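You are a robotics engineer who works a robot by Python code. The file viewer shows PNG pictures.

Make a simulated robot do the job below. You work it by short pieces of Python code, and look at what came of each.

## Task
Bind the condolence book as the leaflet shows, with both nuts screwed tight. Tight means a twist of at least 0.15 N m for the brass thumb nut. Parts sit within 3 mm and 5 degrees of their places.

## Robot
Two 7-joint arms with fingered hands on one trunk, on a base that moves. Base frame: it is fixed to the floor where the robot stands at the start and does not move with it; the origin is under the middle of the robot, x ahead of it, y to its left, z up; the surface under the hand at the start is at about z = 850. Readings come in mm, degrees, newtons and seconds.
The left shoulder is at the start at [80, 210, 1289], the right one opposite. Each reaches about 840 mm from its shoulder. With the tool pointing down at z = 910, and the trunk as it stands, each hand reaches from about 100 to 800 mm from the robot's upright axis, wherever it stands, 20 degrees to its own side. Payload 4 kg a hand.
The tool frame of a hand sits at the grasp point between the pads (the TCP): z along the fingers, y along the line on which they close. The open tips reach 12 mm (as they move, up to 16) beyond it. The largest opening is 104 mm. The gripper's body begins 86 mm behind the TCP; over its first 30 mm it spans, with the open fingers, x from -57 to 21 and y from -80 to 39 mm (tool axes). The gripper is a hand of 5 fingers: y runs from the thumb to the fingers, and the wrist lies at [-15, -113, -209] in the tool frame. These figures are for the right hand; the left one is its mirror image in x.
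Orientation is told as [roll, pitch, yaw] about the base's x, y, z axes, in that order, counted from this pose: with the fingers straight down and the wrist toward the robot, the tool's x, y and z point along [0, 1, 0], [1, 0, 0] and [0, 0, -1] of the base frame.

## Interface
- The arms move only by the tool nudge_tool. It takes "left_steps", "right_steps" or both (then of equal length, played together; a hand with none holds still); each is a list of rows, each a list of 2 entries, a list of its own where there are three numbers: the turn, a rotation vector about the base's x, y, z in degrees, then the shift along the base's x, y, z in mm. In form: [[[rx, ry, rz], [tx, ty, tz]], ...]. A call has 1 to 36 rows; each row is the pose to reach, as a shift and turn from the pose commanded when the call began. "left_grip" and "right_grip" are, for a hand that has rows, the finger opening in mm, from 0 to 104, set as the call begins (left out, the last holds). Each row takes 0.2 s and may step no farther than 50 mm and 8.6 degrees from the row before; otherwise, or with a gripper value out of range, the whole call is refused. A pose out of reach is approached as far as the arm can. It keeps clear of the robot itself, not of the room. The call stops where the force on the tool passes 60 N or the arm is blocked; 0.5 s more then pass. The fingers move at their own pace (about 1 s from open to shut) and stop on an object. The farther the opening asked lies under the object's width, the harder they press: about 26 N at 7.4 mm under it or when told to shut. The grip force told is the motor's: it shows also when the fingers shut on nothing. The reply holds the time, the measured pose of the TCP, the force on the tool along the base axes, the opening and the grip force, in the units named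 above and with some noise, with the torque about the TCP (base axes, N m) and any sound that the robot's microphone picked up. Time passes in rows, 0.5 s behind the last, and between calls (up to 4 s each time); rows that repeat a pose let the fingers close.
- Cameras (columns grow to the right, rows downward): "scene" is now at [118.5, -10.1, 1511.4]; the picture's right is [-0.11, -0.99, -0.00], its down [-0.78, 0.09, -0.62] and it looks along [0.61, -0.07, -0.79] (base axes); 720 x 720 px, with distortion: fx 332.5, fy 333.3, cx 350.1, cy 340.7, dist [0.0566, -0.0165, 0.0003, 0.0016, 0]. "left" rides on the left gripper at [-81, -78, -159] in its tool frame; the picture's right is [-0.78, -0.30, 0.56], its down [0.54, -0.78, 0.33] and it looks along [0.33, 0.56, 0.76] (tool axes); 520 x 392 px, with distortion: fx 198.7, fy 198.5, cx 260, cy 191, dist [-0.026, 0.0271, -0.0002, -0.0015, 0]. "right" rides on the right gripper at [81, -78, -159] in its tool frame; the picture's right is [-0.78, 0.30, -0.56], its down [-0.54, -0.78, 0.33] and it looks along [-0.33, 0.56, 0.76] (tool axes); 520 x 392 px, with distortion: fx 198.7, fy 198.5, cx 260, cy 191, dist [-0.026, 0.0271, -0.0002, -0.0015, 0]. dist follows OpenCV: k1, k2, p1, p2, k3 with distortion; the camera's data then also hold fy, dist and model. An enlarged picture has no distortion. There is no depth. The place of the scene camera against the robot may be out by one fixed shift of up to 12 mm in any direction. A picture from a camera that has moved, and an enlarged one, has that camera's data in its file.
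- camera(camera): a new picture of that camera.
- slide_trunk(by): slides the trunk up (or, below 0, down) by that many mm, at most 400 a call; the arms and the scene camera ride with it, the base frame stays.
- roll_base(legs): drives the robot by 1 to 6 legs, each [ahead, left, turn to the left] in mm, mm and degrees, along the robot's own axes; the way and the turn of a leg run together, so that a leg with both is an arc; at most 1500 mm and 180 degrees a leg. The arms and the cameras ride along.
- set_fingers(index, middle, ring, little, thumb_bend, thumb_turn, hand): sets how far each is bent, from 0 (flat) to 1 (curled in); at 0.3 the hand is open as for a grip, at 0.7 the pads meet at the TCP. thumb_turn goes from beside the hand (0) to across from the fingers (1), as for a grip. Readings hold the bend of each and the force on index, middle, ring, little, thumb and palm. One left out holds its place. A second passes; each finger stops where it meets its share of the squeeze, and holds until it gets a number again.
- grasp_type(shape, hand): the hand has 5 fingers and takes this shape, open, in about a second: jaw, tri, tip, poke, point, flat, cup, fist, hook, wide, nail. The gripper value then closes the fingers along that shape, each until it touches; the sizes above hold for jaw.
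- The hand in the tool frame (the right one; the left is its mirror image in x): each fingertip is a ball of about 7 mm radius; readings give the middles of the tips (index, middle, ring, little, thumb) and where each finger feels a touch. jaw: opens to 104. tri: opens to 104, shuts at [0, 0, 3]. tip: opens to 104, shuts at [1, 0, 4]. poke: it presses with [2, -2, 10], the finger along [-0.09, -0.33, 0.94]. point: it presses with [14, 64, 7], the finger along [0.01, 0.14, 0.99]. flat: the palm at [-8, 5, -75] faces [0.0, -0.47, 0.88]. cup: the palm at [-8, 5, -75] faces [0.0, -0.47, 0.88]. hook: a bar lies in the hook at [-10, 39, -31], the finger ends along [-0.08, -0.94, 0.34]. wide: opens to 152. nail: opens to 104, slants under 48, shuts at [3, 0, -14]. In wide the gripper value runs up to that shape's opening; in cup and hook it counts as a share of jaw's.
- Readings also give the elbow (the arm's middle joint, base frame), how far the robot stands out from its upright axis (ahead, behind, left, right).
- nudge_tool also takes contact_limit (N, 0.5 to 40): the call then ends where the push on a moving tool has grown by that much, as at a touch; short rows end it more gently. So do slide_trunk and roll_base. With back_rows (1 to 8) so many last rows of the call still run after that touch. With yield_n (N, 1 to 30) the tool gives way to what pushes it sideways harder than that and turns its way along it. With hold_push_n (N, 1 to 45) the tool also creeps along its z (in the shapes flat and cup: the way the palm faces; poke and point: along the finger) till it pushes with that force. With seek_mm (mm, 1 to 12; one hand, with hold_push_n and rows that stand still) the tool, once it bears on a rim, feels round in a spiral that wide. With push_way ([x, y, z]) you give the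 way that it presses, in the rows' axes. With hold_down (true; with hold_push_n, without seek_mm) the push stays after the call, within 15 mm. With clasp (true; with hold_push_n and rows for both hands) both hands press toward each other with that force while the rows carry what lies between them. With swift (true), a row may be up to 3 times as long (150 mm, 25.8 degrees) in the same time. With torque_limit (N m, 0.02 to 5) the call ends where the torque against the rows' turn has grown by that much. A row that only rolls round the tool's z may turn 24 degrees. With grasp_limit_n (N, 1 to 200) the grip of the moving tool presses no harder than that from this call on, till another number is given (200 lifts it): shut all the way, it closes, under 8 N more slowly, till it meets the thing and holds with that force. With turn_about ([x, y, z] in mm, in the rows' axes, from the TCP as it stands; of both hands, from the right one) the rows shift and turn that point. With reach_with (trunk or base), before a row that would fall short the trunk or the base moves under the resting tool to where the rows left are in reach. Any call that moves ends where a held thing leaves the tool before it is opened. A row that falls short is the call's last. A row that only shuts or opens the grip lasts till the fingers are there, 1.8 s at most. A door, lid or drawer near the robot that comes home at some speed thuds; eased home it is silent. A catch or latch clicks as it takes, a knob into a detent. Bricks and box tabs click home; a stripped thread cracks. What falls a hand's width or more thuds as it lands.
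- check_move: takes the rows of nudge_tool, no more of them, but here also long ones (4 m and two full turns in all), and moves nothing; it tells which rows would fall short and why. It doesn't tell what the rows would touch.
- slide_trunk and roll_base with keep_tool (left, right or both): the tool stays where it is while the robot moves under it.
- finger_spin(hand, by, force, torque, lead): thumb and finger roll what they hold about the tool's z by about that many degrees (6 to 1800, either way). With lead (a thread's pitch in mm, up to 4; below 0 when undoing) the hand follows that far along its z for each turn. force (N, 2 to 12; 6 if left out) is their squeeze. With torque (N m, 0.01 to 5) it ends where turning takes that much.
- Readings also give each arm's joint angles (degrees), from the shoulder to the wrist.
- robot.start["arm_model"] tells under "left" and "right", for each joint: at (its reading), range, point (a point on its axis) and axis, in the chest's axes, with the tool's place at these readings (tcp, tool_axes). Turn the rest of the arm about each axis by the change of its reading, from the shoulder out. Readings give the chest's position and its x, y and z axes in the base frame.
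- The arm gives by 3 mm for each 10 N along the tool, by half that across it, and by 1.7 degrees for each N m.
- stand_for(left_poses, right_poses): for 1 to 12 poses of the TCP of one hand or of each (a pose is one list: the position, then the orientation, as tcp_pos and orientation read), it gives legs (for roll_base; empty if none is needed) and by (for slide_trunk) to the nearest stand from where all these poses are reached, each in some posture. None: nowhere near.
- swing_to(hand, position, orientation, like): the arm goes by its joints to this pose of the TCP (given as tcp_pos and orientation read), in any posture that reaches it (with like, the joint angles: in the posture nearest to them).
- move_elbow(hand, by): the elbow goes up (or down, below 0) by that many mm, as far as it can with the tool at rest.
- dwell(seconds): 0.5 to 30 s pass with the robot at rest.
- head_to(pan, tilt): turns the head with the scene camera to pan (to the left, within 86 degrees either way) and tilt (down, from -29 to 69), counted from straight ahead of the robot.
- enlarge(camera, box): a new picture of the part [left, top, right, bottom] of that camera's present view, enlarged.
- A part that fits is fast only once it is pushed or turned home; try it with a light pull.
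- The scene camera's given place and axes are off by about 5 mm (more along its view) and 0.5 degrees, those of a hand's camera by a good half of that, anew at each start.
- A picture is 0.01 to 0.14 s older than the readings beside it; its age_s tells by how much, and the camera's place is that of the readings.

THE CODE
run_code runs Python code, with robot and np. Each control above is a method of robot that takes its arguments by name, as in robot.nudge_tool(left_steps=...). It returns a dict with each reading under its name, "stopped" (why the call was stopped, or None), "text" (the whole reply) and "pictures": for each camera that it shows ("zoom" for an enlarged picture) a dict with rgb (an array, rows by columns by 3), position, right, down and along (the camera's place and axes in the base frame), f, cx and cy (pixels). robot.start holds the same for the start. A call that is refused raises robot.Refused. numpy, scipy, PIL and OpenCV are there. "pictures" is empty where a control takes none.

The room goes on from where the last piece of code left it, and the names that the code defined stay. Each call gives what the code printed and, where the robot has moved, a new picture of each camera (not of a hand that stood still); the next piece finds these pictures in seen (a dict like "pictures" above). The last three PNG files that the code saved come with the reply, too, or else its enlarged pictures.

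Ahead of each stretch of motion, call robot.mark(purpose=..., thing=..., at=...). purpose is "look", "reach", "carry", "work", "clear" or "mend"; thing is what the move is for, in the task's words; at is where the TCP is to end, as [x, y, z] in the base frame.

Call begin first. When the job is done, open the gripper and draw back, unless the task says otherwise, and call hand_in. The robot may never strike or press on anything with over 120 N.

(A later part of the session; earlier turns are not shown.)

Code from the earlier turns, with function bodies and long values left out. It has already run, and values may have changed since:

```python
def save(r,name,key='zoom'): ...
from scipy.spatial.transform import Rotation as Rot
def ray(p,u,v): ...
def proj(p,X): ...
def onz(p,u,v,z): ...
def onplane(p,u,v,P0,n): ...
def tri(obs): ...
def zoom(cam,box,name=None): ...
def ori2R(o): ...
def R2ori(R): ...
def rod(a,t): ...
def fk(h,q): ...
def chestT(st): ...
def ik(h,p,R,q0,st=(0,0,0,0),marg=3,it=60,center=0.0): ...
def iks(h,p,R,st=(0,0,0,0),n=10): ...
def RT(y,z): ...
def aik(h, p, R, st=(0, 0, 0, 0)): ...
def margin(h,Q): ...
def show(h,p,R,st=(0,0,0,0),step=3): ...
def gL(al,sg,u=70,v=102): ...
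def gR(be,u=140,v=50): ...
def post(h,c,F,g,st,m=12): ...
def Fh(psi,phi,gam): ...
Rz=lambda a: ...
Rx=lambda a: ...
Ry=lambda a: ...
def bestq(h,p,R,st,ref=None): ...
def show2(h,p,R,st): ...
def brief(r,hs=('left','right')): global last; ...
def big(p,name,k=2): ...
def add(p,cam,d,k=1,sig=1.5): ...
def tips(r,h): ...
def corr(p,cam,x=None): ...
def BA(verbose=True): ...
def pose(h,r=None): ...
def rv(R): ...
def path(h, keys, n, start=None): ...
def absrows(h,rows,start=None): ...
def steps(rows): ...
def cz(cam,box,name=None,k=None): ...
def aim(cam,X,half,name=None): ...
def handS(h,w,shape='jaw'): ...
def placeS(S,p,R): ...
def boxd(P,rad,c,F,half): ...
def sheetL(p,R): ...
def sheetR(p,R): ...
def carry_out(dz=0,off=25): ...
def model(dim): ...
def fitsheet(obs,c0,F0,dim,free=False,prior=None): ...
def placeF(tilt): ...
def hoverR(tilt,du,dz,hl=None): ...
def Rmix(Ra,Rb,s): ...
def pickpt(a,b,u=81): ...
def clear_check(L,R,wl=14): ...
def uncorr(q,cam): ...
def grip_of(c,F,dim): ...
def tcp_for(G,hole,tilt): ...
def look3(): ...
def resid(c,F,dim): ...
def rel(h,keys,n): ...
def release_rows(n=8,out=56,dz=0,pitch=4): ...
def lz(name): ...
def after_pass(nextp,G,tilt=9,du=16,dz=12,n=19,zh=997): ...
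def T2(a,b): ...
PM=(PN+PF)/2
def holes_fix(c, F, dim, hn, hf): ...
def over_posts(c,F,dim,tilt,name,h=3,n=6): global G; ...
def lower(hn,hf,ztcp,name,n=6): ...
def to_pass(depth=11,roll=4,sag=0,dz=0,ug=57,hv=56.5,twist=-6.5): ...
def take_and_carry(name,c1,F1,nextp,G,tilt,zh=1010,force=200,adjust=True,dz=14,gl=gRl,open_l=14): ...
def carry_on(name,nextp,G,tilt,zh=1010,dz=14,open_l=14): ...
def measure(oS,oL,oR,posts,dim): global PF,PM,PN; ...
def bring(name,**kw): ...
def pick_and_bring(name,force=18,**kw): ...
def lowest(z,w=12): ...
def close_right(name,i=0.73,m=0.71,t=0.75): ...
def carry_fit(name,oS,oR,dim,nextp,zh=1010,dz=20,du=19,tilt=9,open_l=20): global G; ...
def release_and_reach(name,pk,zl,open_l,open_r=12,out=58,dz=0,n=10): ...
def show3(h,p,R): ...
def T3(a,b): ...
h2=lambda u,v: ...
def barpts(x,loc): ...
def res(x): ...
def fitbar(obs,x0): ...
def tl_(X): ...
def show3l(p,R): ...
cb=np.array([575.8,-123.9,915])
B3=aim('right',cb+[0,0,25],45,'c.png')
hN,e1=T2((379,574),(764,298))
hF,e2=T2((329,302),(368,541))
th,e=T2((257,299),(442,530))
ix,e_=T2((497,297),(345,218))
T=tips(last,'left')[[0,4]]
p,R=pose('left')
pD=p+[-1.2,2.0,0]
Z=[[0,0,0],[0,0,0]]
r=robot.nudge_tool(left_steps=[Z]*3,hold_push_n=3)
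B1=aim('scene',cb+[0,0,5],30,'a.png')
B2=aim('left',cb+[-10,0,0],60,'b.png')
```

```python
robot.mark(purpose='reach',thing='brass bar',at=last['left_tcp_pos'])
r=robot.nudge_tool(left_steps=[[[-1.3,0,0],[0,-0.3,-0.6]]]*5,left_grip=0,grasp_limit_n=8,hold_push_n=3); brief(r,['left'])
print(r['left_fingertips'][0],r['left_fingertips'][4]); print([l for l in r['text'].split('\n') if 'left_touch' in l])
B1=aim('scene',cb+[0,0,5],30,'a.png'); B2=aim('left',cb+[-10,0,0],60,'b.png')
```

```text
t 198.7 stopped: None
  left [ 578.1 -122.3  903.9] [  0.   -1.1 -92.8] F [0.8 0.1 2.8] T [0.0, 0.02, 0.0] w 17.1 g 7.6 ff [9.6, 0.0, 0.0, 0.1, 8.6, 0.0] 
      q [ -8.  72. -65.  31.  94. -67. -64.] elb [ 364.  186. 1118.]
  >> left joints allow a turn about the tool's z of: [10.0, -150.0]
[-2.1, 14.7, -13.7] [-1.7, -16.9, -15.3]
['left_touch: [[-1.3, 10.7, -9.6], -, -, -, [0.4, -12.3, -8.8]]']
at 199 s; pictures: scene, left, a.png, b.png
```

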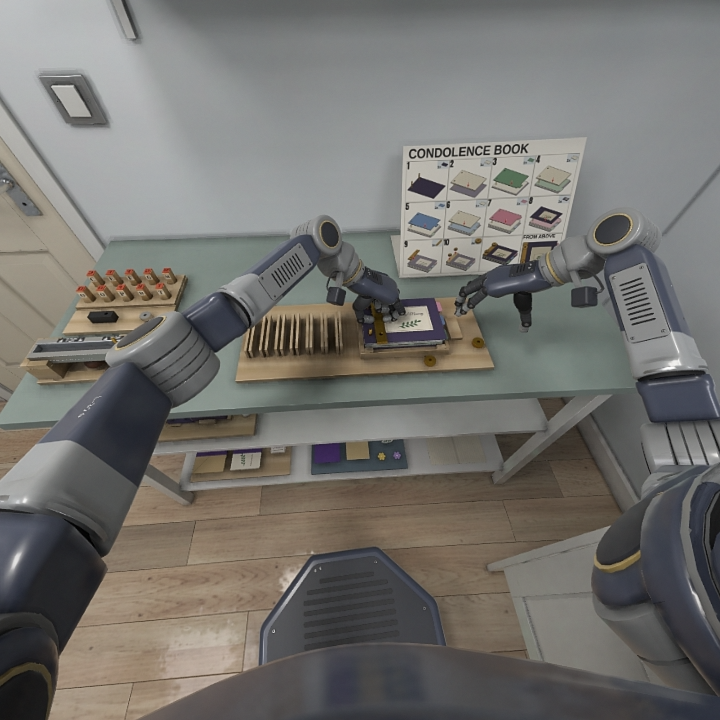

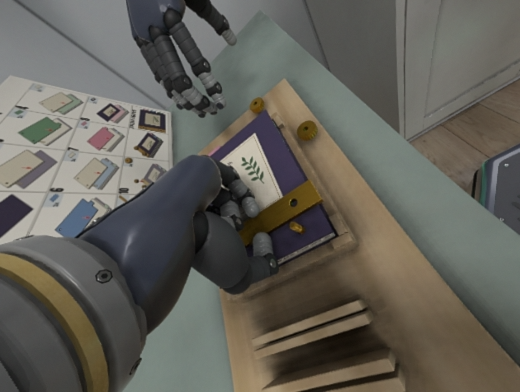

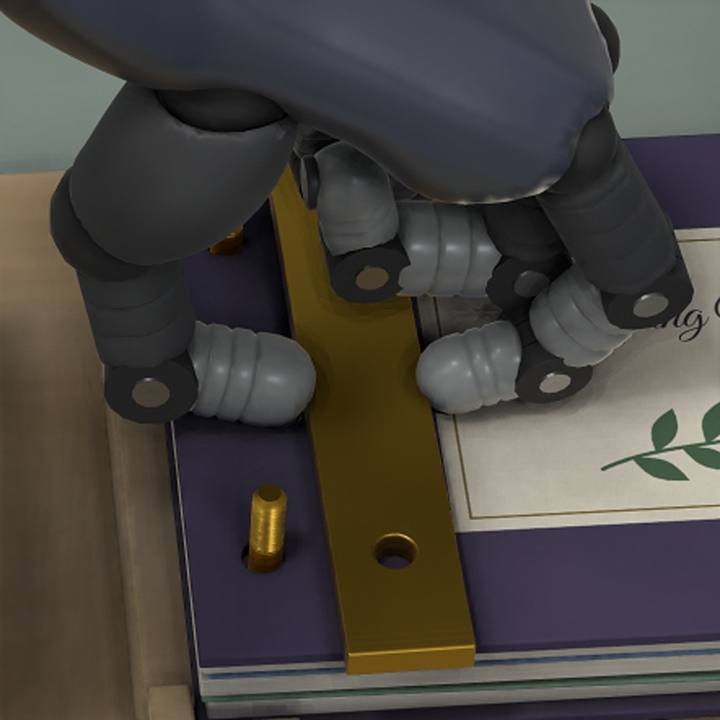

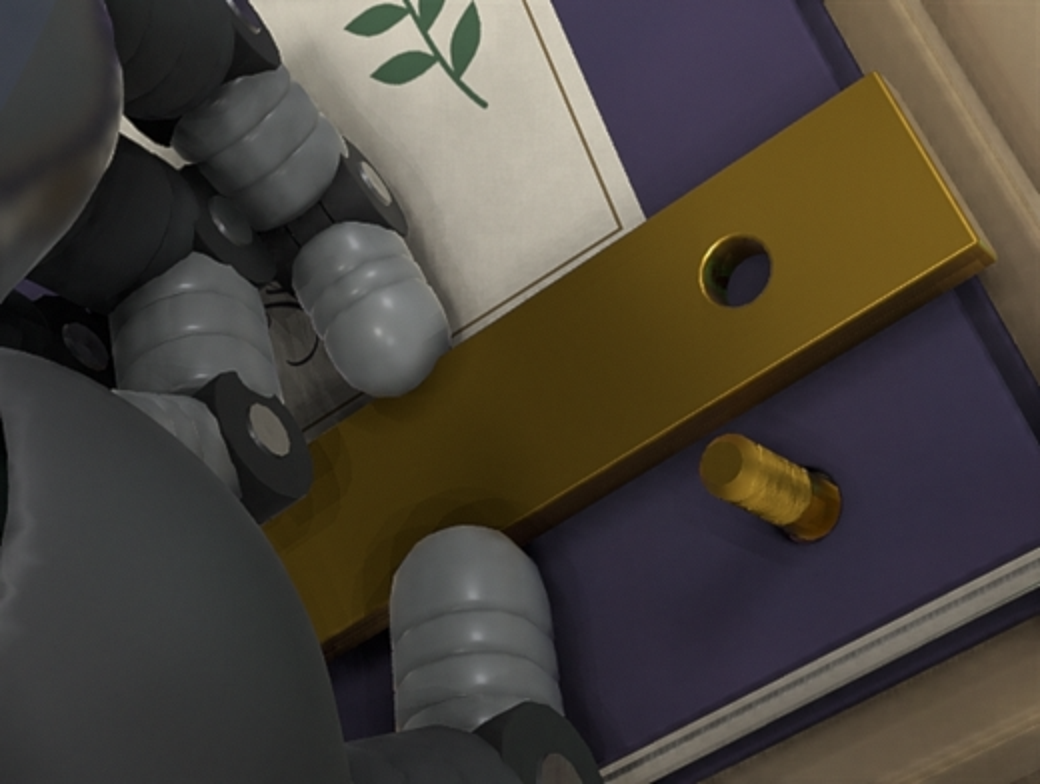

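```python
robot.mark(purpose='carry',thing='brass bar',at=[578,-122,911])
r=robot.nudge_tool(left_steps=[[[0,0,0],[0,0,4]],[[0,0,0],[0,0,8]]]); brief(r,['left'])
print(r['left_fingertips'][0],r['left_fingertips'][4]); print([l for l in r['text'].split('\n') if 'left_touch' in l])
B1=aim('scene',cb+[0,0,5],30,'a.png'); B2=aim('left',cb+[-10,0,7],60,'b.png'); B3=aim('right',cb+[0,0,10],45,'c.png')
```

```text
t 199.6 stopped: None
  left [ 577.5 -123.8  911.4] [  0.   -1.1 -92.9] F [ 0.4 -0.8 -1.1] T [-0.01, -0.01, 0.0] w 15.9 g 8.2 ff [7.1, 0.0, 0.0, 0.0, 7.2, 0.0] 
      q [ -8.  73. -65.  32.  94. -68. -64.] elb [ 362.  186. 1121.]
  >> left joints allow a turn about the tool's z of: [10.0, -150.0]
[-2.2, 14.7, -12.7] [-2.1, -17.2, -14.7]
['left_touch: [[-0.4, 9.9, -9.7], -, -, -, [0.4, -11.7, -8.1]]']
at 200 s; pictures: scene, left, a.png, b.png, c.png
```

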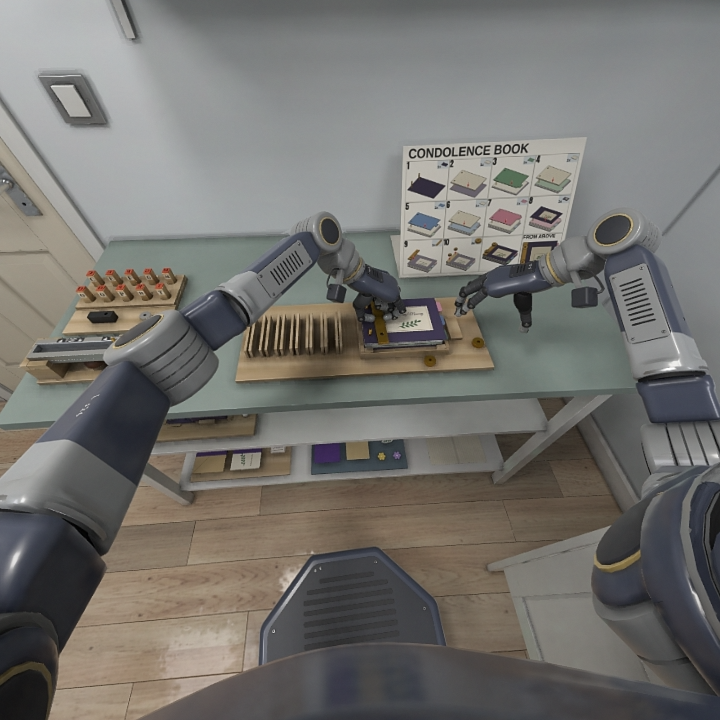

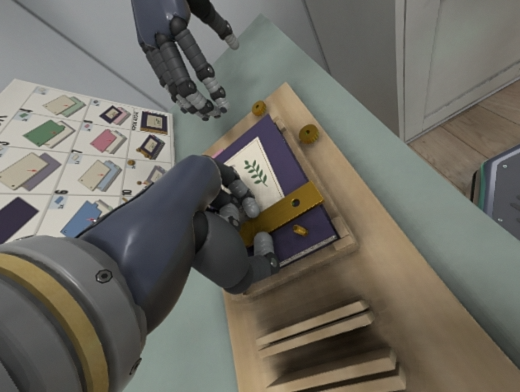

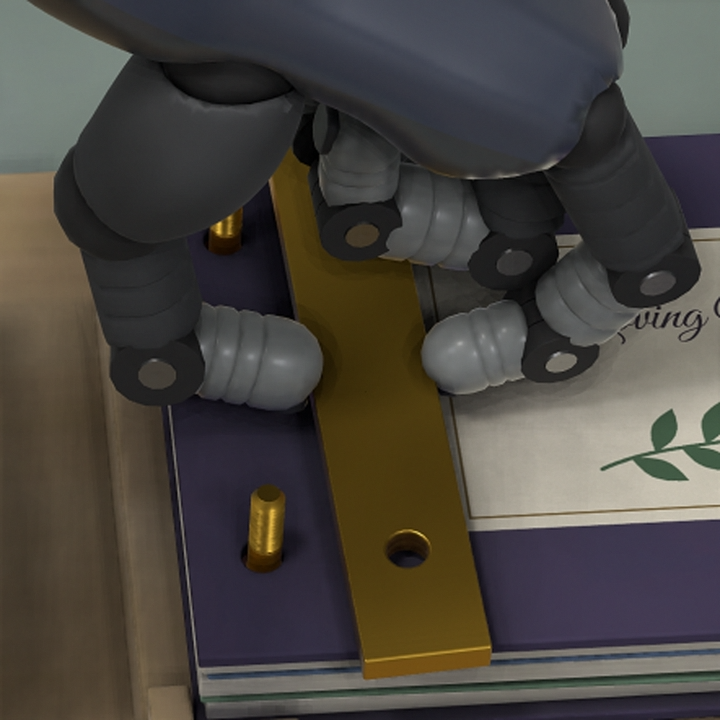

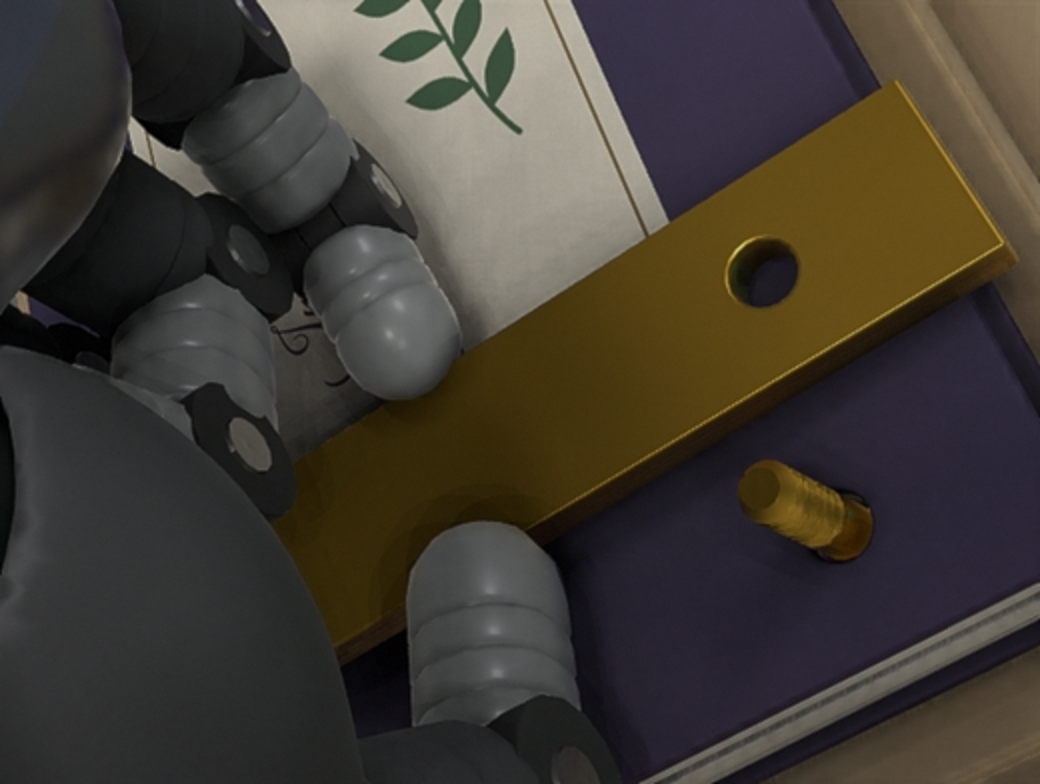

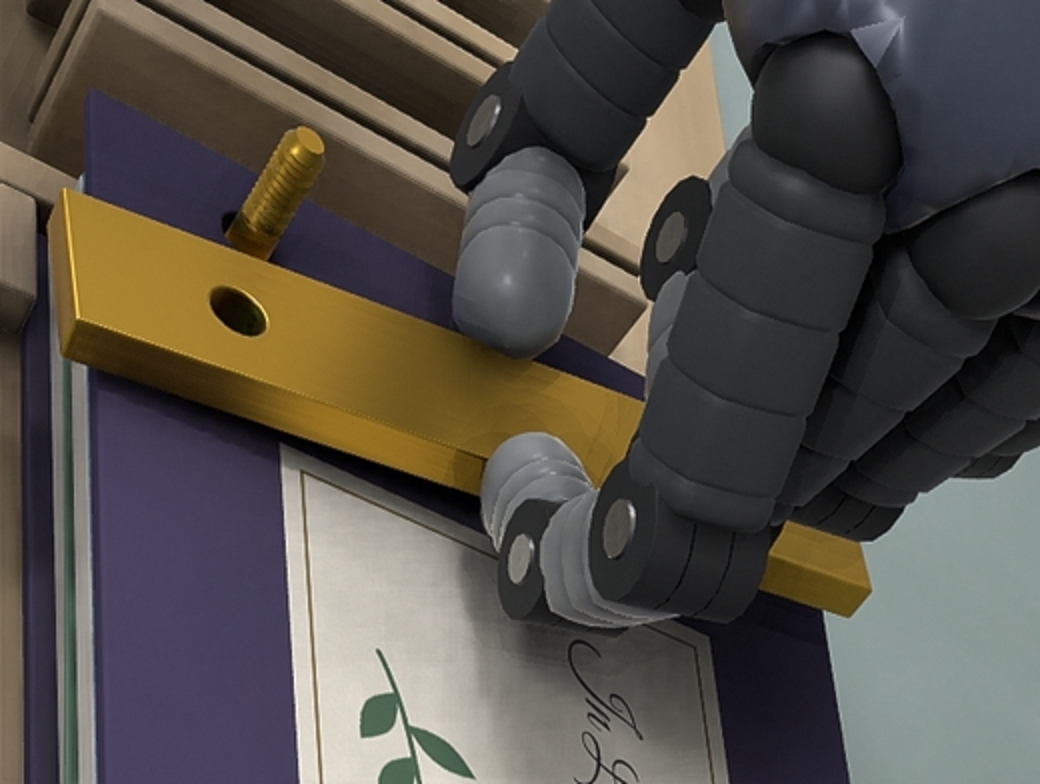

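```python
Tb=5.2; Lb=120; hh=38/60
xb=fitbar([(B1,1,(-1,1,1),(365,661)),(B1,1,(-1,1,-1),(364,679)),(B1,1,(-1,-1,1),(492,649)),(B1,1,(-1,-1,-1),(490,666)),(B1,1,(-hh,0,1),(408,548)),
 (B3,2,(-1,1,1),(65,189)),(B3,2,(-1,-1,1),(76,320)),(B3,2,(-1,-1,-1),(62,356)),(B3,2,(-hh,0,1),(240,310)),(B3,2,(1,-1,1),(871,590)),(B3,2,(1,-1,-1),(849,616))],[575,-124,918,0,-5,-2])
Rbb=Rot.from_euler('xyz',xb[3:6],degrees=True).as_matrix()
p,R=pose('left')
for n,t in [('idx ball',[-2.2,14.7,-12.7]),('th ball',[-2.1,-17.2,-14.7]),('idx touch',[-0.4,9.9,-9.7]),('th touch',[0.4,-11.7,-8.1])]:
    X=p+R@np.array(t); print(n,X.round(1),(Rbb.T@(X-xb[:3])).round(1))
for n,a,b in [('idx',(458,352),(533,485)),('th',(281,360),(514,295)),('mid DIP pin',(363,232),(671,235)),('idx DIP',(560,361),(521,556))]:
    X,e=tri([(B1,*a),(B3,*h2(*b))]); print(n,X.round(1),e,'bar',(Rbb.T@(X-xb[:3])).round(1),'tool',tl_(X))
print(barpts(xb,[[-60,0,-2.6],[-53,0,-2.6],[60,0,-2.6]]))
print(last['left_fingertips'],last['left_bend'])
```

```text
bar [ 573.6 -124.3  919.1   -1.9   -4.8    0.1] res [0.1 1.1 0.5 2.7 0.4 3.2 0.6 3.7 1.1 1.  5.6 0.1 3.8 1.3 3.8 0.8 3.7 2.3 0.2 0.3 0.6 0.1]
idx ball [ 574.6 -138.1  924.4] [  1.4 -14.    4.7]
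th ball [ 576.3 -106.2  925.8] [ 3.2 17.8  7. ]
idx touch [ 576.6 -133.5  921.3] [ 3.2 -9.2  1.7]
th touch [ 578.5 -112.   919.3] [ 4.9 12.3  0.2]
idx [ 574.2 -139.7  924.6] [0.2, 0.2] bar [  1.  -15.5   5. ] tool [ -2.5  16.3 -12.9]
th [ 575.3 -107.9  925.7] [0.4, 0.4] bar [ 2.2 16.2  7. ] tool [ -3.1 -15.5 -14.6]
mid DIP pin [ 579.7 -121.7  951.7] [0.2, 0.2] bar [ 8.8  1.5 32.1] tool [  2.1  -1.4 -40.4]
idx DIP [ 567.5 -156.5  927.6] [0.3, 0.3] bar [ -5.5 -32.4   8. ] tool [ -8.4  33.4 -15.6]
[[ 514.  -124.5  911.5]
 [ 521.  -124.5  912.1]
 [ 633.6 -124.3  921.5]]
[[-2.2, 14.7, -12.7], [9.1, -2.5, -57.8], [24.8, -6.2, -64.9], [37.0, -5.6, -71.1], [-2.1, -17.2, -14.7]] [0.73, 1.0, 1.0, 1.0, 0.5, 1.0]
at 200 s; pictures: none, as the robot has not moved
```

```python
p,R=pose('left')
Rgoal=Rz(-3.0); dR=Rgoal@Rbb.T; print(rv(dR))
c0=xb[:3].copy(); c1=c0+[0,0,7]
p1=c1+dR@(p-c0); R1=dR@R
robot.mark(purpose='carry',thing='brass bar',at=p1.round(1).tolist())
r=robot.nudge_tool(left_steps=path('left',[(3,p1,R1)],3)); brief(r,['left'])
print(r['left_fingertips'][0],r['left_fingertips'][4]); print([l for l in r['text'].split('\n') if 'left_touch' in l])
B1=aim('scene',cb+[0,0,5],30,'a.png'); B2=aim('left',cb+[-10,0,14],60,'b.png'); B3=aim('right',cb+[0,0,10],45,'c.png')
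```

```text
[ 2.   4.7 -3. ]
t 201.5 stopped: None
  left [ 576.5 -123.1  918.5] [ -4.7   0.6 -95.7] F [ 0.5  0.6 -1.6] T [-0.02, 0.01, 0.03] w 16.3 g 8.2 ff [7.7, 0.1, 0.0, 0.0, 8.3, 0.1] 
      q [-15.  77. -63.  18.  96. -75. -70.] elb [ 362.  155. 1139.]
  >> left joints allow a turn about the tool's z of: [0.0, -140.0]
[-2.2, 14.5, -14.2] [-2.1, -17.2, -14.7]
['left_touch: [[0.0, 9.9, -9.1], -, -, -, [0.6, -12.2, -7.9]]']
at 201 s; pictures: scene, left, a.png, b.png, c.png
```

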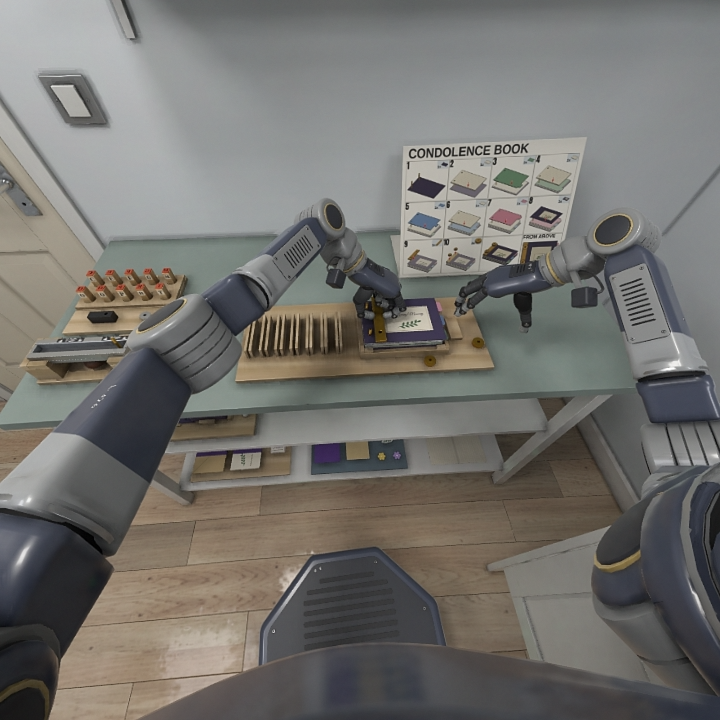

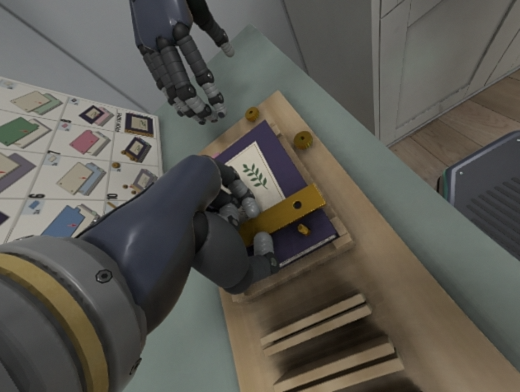

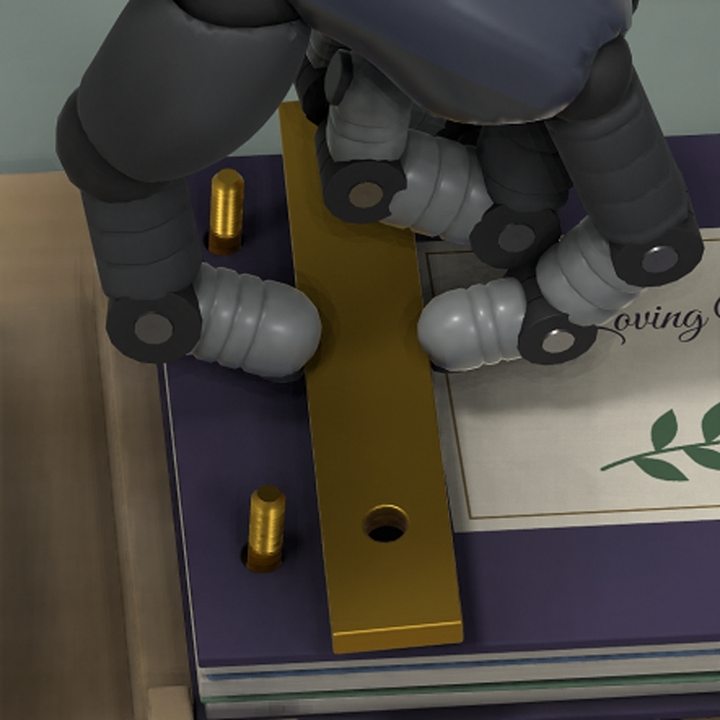

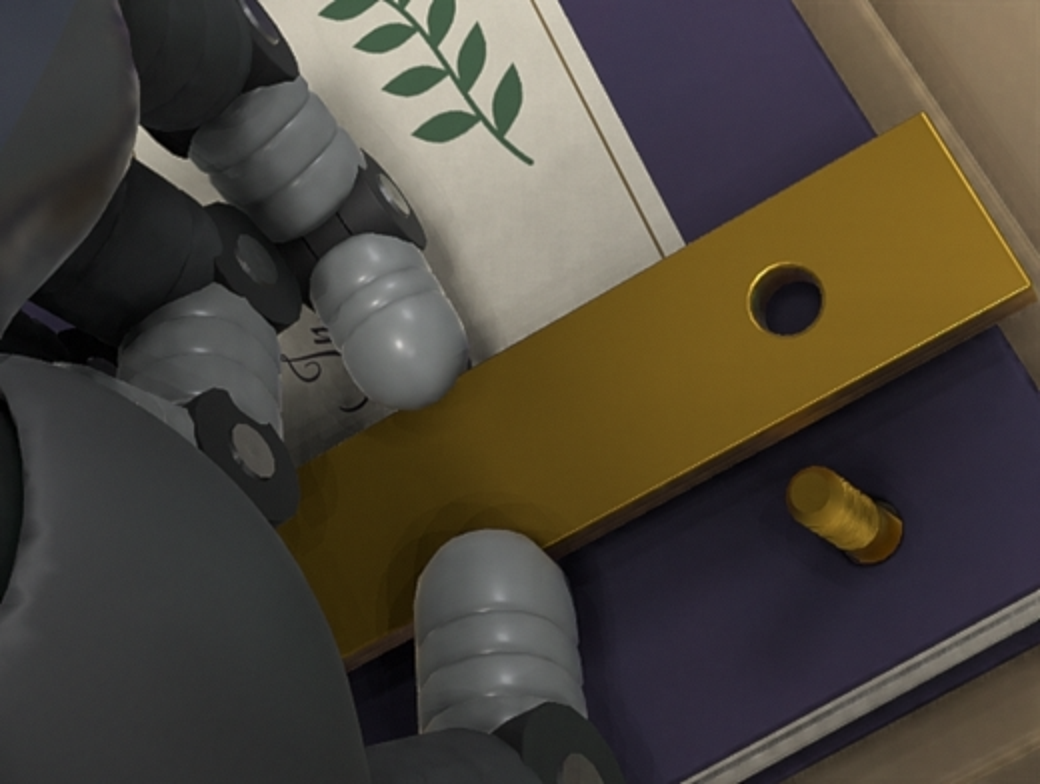

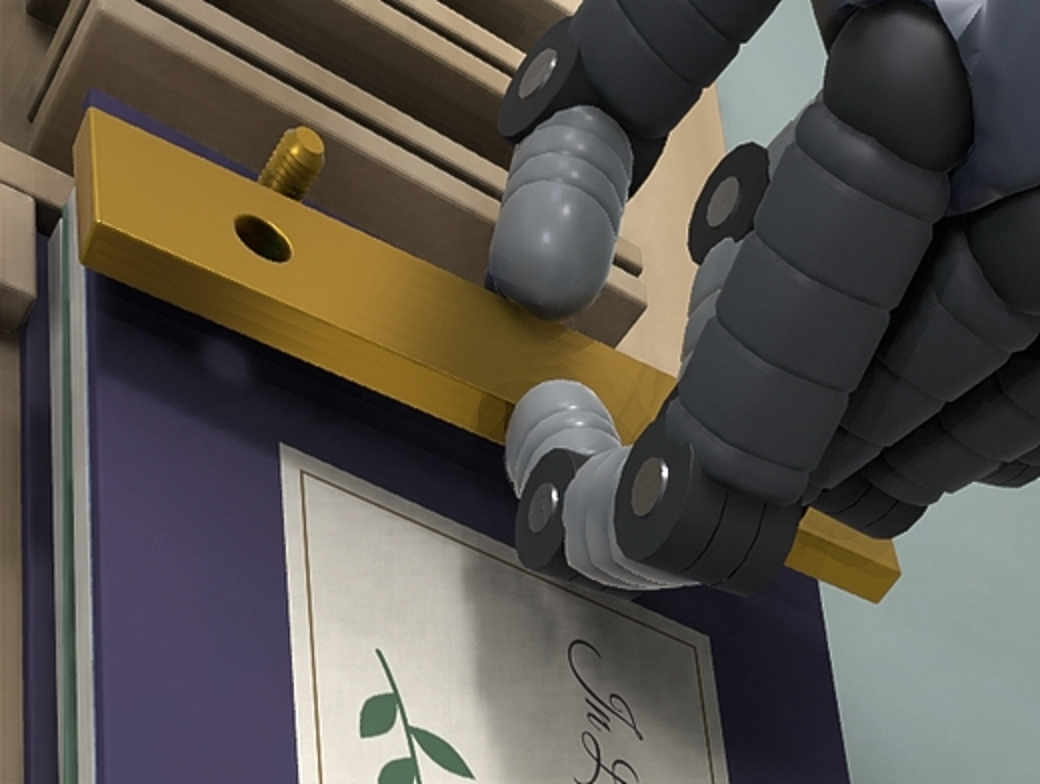

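```python
xb_old=xb.copy(); Rold=R.T@Rbb; cold=R.T@(xb[:3]-p)
xb=fitbar([(B1,1,(-1,1,1),(333,633)),(B1,1,(-1,1,-1),(333,653)),(B1,1,(-1,-1,1),(464,623)),(B1,1,(-1,-1,-1),(463,642)),(B1,1,(-hh,0,1),(385,523)),(B1,1,(1,1,1),(282,102)),
 (B3,2,(-1,1,1),(91,108)),(B3,2,(-1,-1,1),(98,223)),(B3,2,(-1,-1,-1),(81,263)),(B3,2,(-hh,0,1),(264,238)),(B3,2,(1,-1,1),(900,574)),(B3,2,(1,-1,-1),(879,602))],[575,-124,925,0,-2,-2])
Rbb=Rot.from_euler('xyz',xb[3:6],degrees=True).as_matrix()
p,R=pose('left')
print('in-hand change',rv(Rold.T@(R.T@Rbb)),R.T@(xb[:3]-p),cold)
print('post N',tri([(B1,268,493),(B3,*h2(308,143))]),'post F by z',onz(B1,228,175,926.8), 'post N by z',onz(B1,268,493,926.8))
print('holes',barpts(xb,[[-38,0,-2.6],[38,0,-2.6]]),tri([(B1,385,523),(B3,*h2(264,238))]))
print('left cam: hole N',onz(B2,*h2(786,299),barpts(xb,[-38,0,2.6])[2]),'post N',onz(B2,*h2(811,492),926.8))
```

```text
bar [ 573.7 -123.1  925.7   -6.4   -3.7   -4.3] res [0.4 0.  1.  2.8 2.1 2.  0.4 3.8 0.6 1.5 1.7 1.6 4.7 0.6 4.7 0.1 3.8 0.2 3.2 2.2 0.5 1.2 0.1 1.2]
in-hand change [-6.4 -3.4 -1.7] [-3.3  0.2 -6.9] [-3.8  0.9 -7.7]
post N (array([ 543.8, -100.6,  927.3]), [0.5, 0.5]) post F by z [ 620.1 -104.8  926.8] post N by z [ 543.6 -100.7  926.8]
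holes [[ 536.1 -120.5  920.7]
 [ 611.7 -126.2  925.5]] (array([ 535.9, -119.7,  926.2]), [0.6, 0.6])
left cam: hole N [ 537.2 -117.8  925.8] post N [545.1 -98.7 926.8]
at 201 s; pictures: none, as the robot has not moved
```

```python
o1,o2,o3=B1,B2,B3
B1=aim('scene',cb+[0,0,5],30,'a.png'); B2=aim('left',cb+[-10,0,14],60,'b.png'); B3=aim('right',cb+[0,0,10],45,'c.png')
r=robot.camera(camera='left'); print(r['text'][:900])
```

```text
taken
at 201 s; pictures: a.png, b.png, c.png
```

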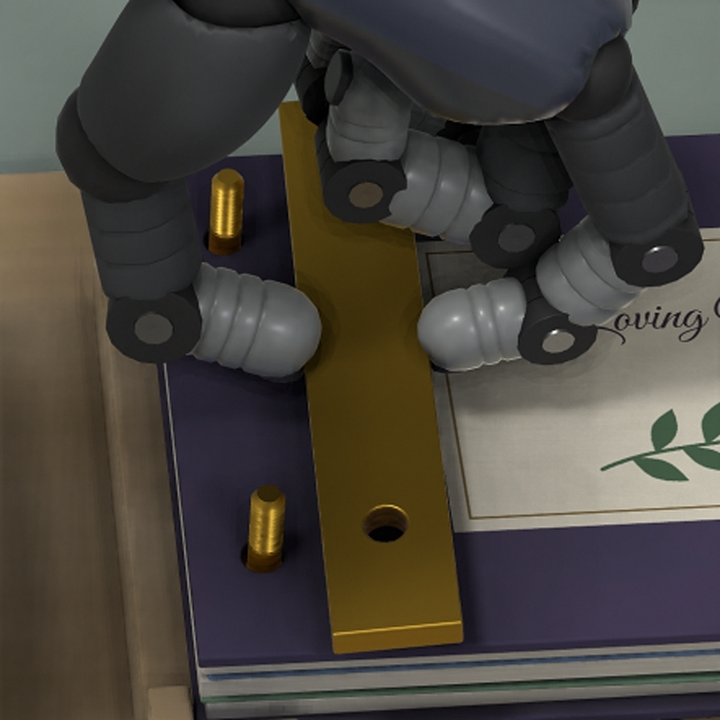

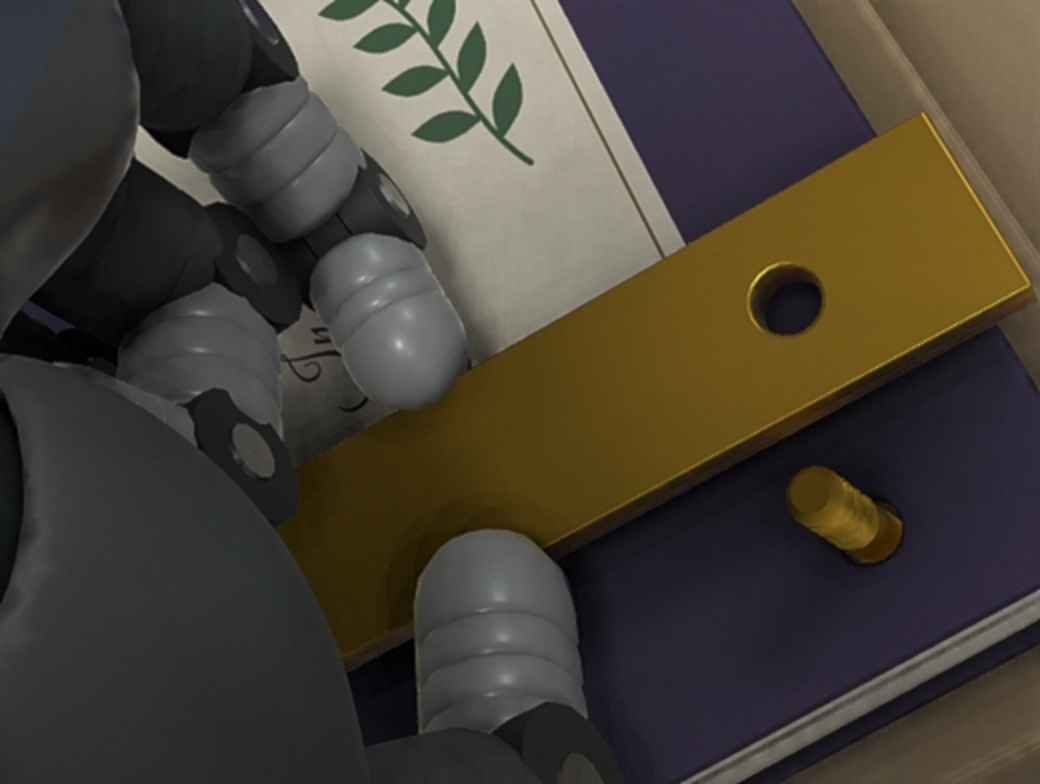

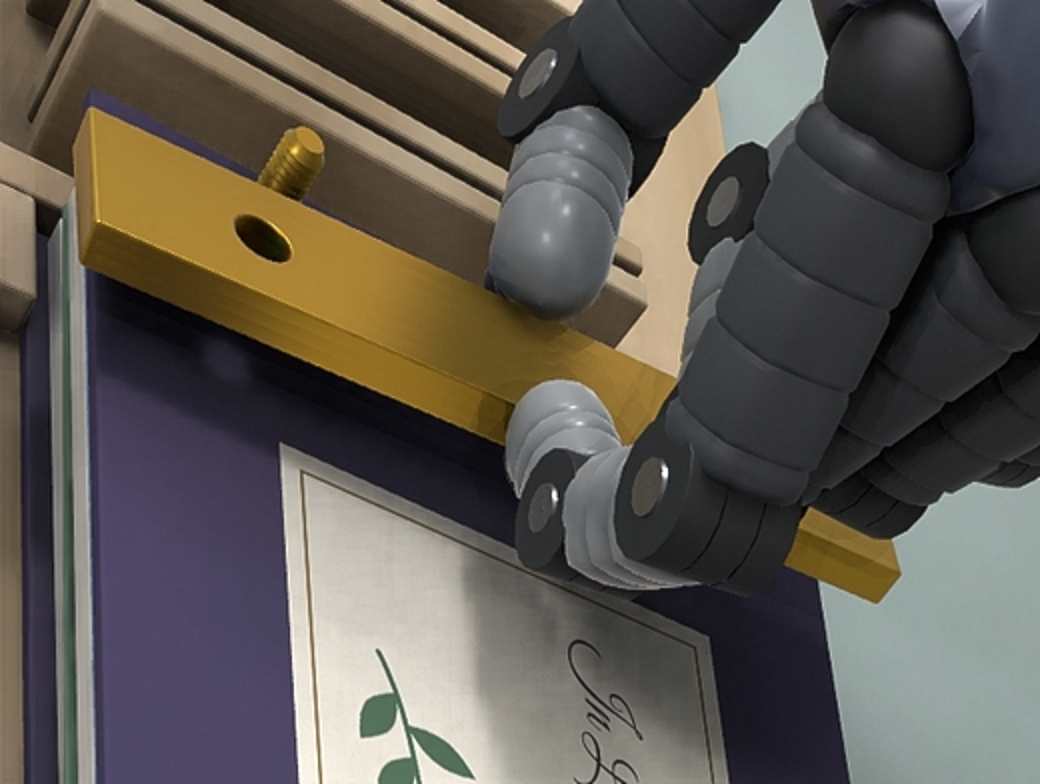

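```python
p,R=pose('left')
dR=Rz(1.2); c0=np.array([573.9,-123.35,923.1]); c1=np.array([582.0,-102.75,923.1+11.5])
p1=c1+dR@(p-c0); d=p1-p
rows=[[[0,0,1.2*f],[d[0]*f,d[1]*f,d[2]*g]] for f,g in [(0,.5),(.2,1),(.7,1),(1,1)]]
rows=[[np.round(a,2).tolist(),np.round(b,2).tolist()] for a,b in rows]
print(rows); ck_=robot.check_move(left_steps=rows)['text']; print(ck_)
if 'every row is in reach' in ck_:
    robot.mark(purpose='carry',thing='brass bar',at=p1.round(1).tolist())
    r=robot.nudge_tool(left_steps=rows); brief(r,['left'])
    print(r['left_fingertips'][0],r['left_fingertips'][4]); print([l for l in r['text'].split('\n') if 'left_touch' in l])
    B1=aim('scene',PM+[0,0,0],30,'a.png'); B2=aim('left',PM+[-15,0,3],60,'b.png'); B3=aim('right',PM+[0,0,0],45,'c.png')
```

```text
[[[0.0, 0.0, 0.0], [0.0, 0.0, 5.75]], [[0.0, 0.0, 0.24], [1.62, 4.13, 11.5]], [[0.0, 0.0, 0.84], [5.67, 14.46, 11.5]], [[0.0, 0.0, 1.2], [8.09, 20.65, 11.5]]]
every row is in reach
left fingertips at the last pose, as now bent (base frame): [[581.0, -117.0, 943.0], [598.0, -101.0, 987.0], [615.0, -101.0, 993.0], [627.0, -101.0, 997.0], [584.0, -85.0, 944.0]]
t 202.6 stopped: None
  left [ 585.1 -104.7  930.1] [ -4.7   0.1 -94.5] F [ 0.1 -2.7 -1.1] T [0.01, 0.0, 0.14] w 16.7 g 8.1 ff [9.4, 0.0, 0.0, 0.1, 6.7, 0.1] 
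      q [-11.  77. -62.  20.  96. -77. -69.] elb [ 369.  168. 1143.]
  >> left joints allow a turn about the tool's z of: [0.0, -150.0]
[-3.0, 15.2, -13.0] [-3.3, -17.1, -14.0]
['left_touch: [[-6.9, 13.1, -5.6], -, -, -, [1.4, -12.5, -7.2]]']
at 203 s; pictures: scene, left, a.png, b.png, c.png
```

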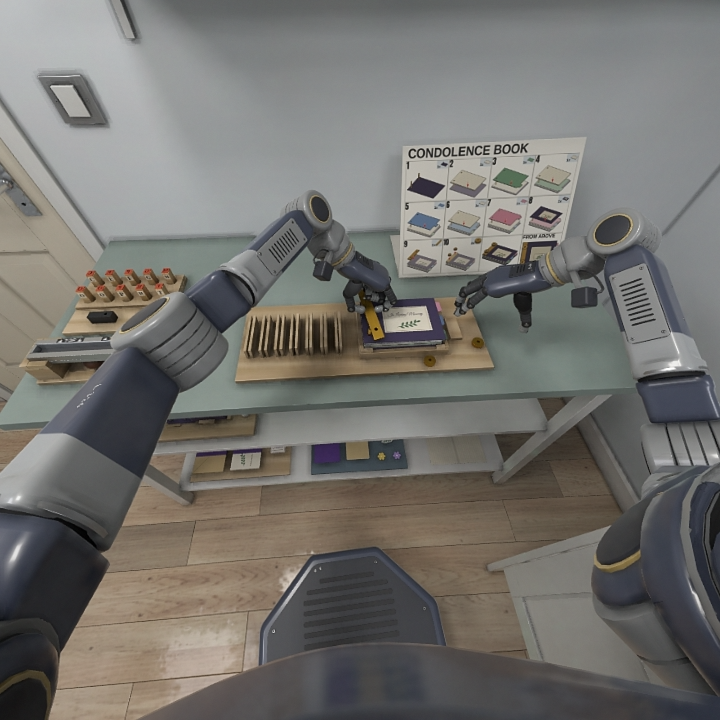

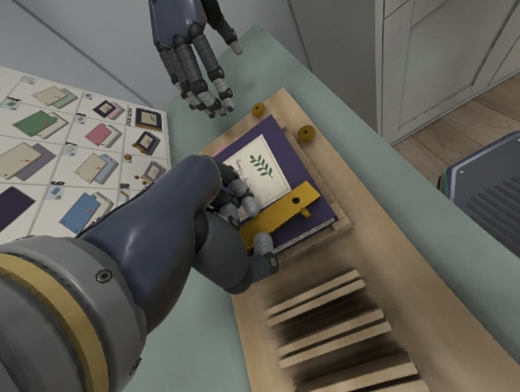

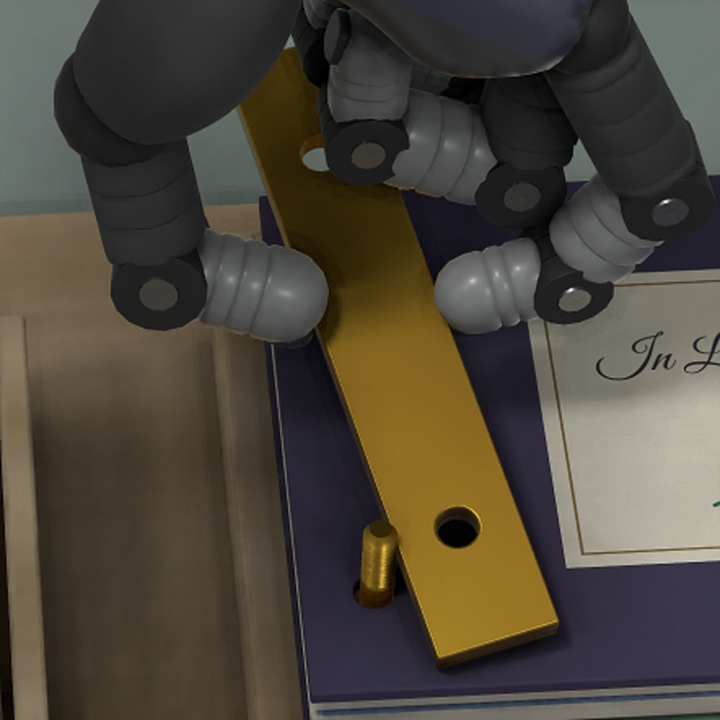

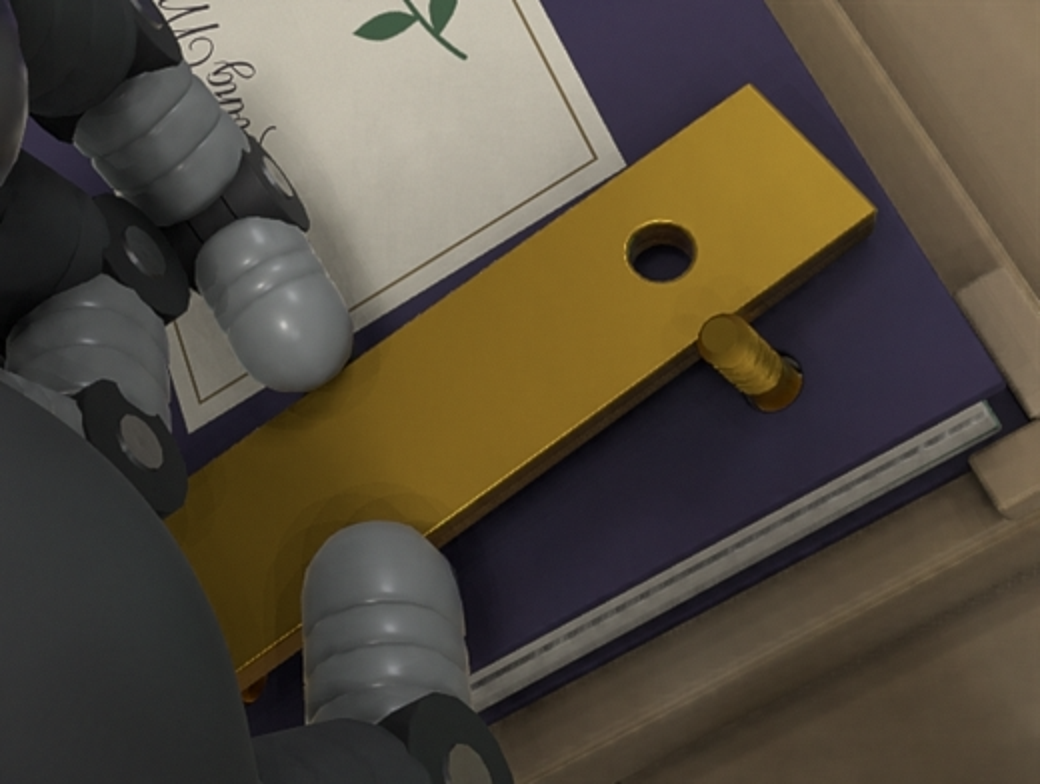

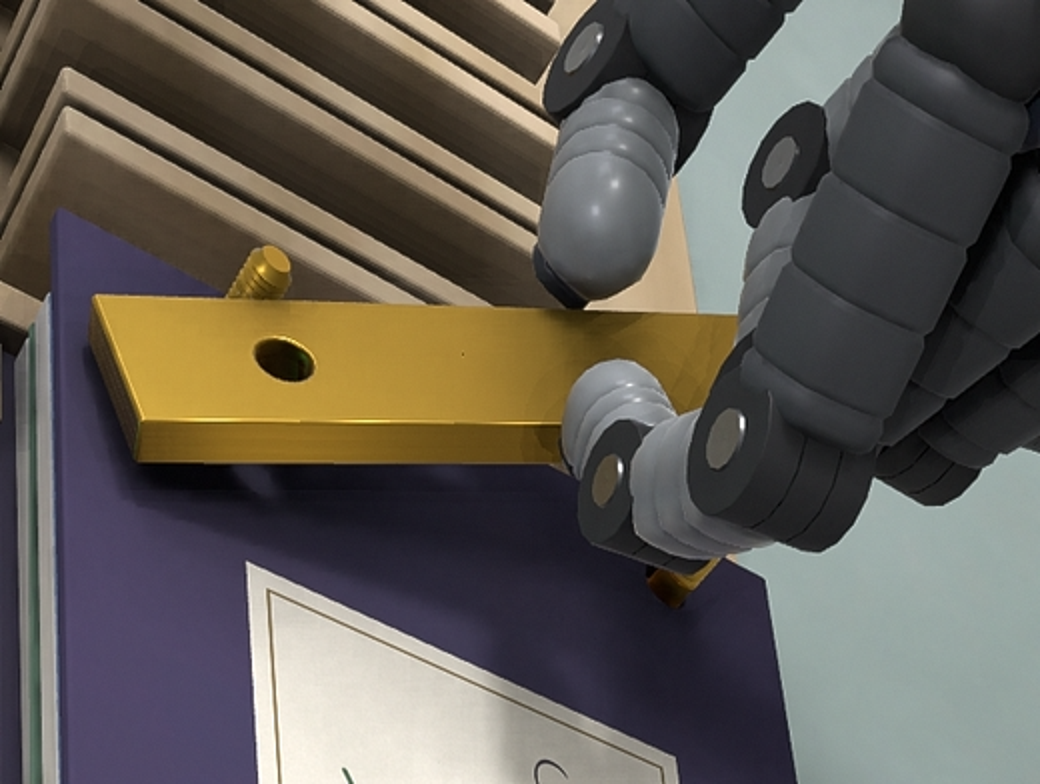

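```python
xb=fitbar([(B1,1,(-1,1,1),(440,660)),(B1,1,(-1,1,-1),(440,668)),(B1,1,(-1,-1,1),(558,621)),(B1,1,(-1,-1,-1),(556,633)),(B1,1,(-hh,0,1),(458,527)),(B1,1,(hh,0,1),(321,152)),
 (B3,2,(-1,1,1),(95,296)),(B3,2,(-1,-1,1),(143,421)),(B3,2,(-1,-1,-1),(138,462)),(B3,2,(-hh,0,1),(285,359))],[584,-104,935,-5,-18,10])
Rbb=Rot.from_euler('xyz',xb[3:6],degrees=True).as_matrix()
p,R=pose('left')
print('holes (bottom)',barpts(xb,[[-38,0,-2.6],[38,0,-2.6]]))
print('near end bottom L,R',barpts(xb,[[-60,10.9,-2.6],[-60,-10.9,-2.6]]),'far end',barpts(xb,[60,0,-2.6]))
for n,t in [('idx ball',[-3.0,15.2,-13.0]),('th ball',[-3.3,-17.1,-14.0]),('idx touch',[-6.9,13.1,-5.6]),('th touch',[1.4,-12.5,-7.2])]:
    X=p+R@np.array(t); print(n,X.round(1),(Rbb.T@(X-xb[:3])).round(1))
for n,a,b in [('idx',(471,292),(617,412)),('th',(287,297),(602,237)),('th nail corner',(308,343),(584,307))]:
    X,e=tri([(B1,*a),(B3,*h2(*b))]); print(n,X.round(1),e,'bar',(Rbb.T@(X-xb[:3])).round(1))
print('post N',tri([(B1,380,529),(B3,*h2(274,262))]))
print('left cam check',(proj(B2,barpts(xb,[[-60,10.9,2.6],[-60,-10.9,2.6],[-38,0,2.6]]))*2).round(),'seen (876,211),(750,84),(661,251)',(proj(B2,[543.8,-100.6,927.3])*2).round(),'seen (721,338)')
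```

```text
bar [ 581.3 -106.7  933.2   -7.9  -16.6   11.5] res [1.6 3.4 2.3 1.1 1.2 1.9 1.6 3.3 0.7 2.3 0.6 0.3 5.3 1.2 4.3 1.3 4.5 0.1 3.2 2. ]
holes (bottom) [[ 546.4 -114.1  919.8]
 [ 617.7  -99.6  941.6]]
near end bottom L,R [[ 524.  -107.7  912.1]
 [ 527.5 -129.   915. ]] far end [638.4 -95.4 947.9]
idx ball [ 582.  -119.7  943.3] [  1.1 -14.2   8.3]
th ball [584.3 -87.5 944.4] [ 9.7 16.8 11.2]
idx touch [ 577.7 -117.3  936.2] [ -4.5 -10.2   3.1]
th touch [588.1 -92.4 937.2] [10.3 12.3  2.8]
idx [ 582.4 -121.2  943.5] [0.5, 0.5] bar [  1.3 -15.8   8.3]
th [585.5 -89.1 943.5] [0.9, 0.9] bar [10.3 15.2  9.8]
th nail corner [585.3 -92.9 934.8] [3.2, 3.2] bar [ 6.9 12.6  1.3]
post N (array([ 543.9, -100. ,  927.2]), [0.4, 0.4])
left cam check [[883. 186.]
 [755.  60.]
 [665. 228.]] seen (876,211),(750,84),(661,251) [[722. 306.]] seen (721,338)
at 203 s; pictures: none, as the robot has not moved
```

```python
robot.mark(purpose='mend',thing='brass bar',at=[587.3,-107.5,922])
r=robot.nudge_tool(left_steps=[[[0,0,0],[1.4,-2.0,-4]],[[0,0,0],[2.3,-3.2,-8]]]); brief(r,['left'])
print(r['left_fingertips'][0],r['left_fingertips'][4]); print([l for l in r['text'].split('\n') if 'left_touch' in l])
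B1=aim('scene',PM+[0,0,0],30,'a.png'); B2=aim('left',PM+[-5,0,0],60,'b.png'); B3=aim('right',PM+[0,0,0],45,'c.png')
```

```text
t 203.7 stopped: stopped in row 2 (left hand): the held thing left the tool; the commanded pose is now the measured one
  left [ 586.5 -104.4  921.5] [ -4.8   0.3 -94.6] F [-0.1 -0.3 -0.2] T [-0.04, -0.03, 0.0] w 0.4 g 0.1 ff [0.1, 0.1, 0.0, 0.0, 0.0, 0.0] 
      q [-13.  78. -62.  16.  96. -76. -71.] elb [ 366.  159. 1144.]
  >> left joints allow a turn about the tool's z of: [0.0, -140.0]
  >> stopped in row 2 (left hand): the held thing left the tool; the commanded pose is now the measured one
[-3.8, 6.2, -13.3] [-2.7, -9.5, -15.2]
[]
at 204 s; pictures: scene, left, a.png, b.png, c.png
```

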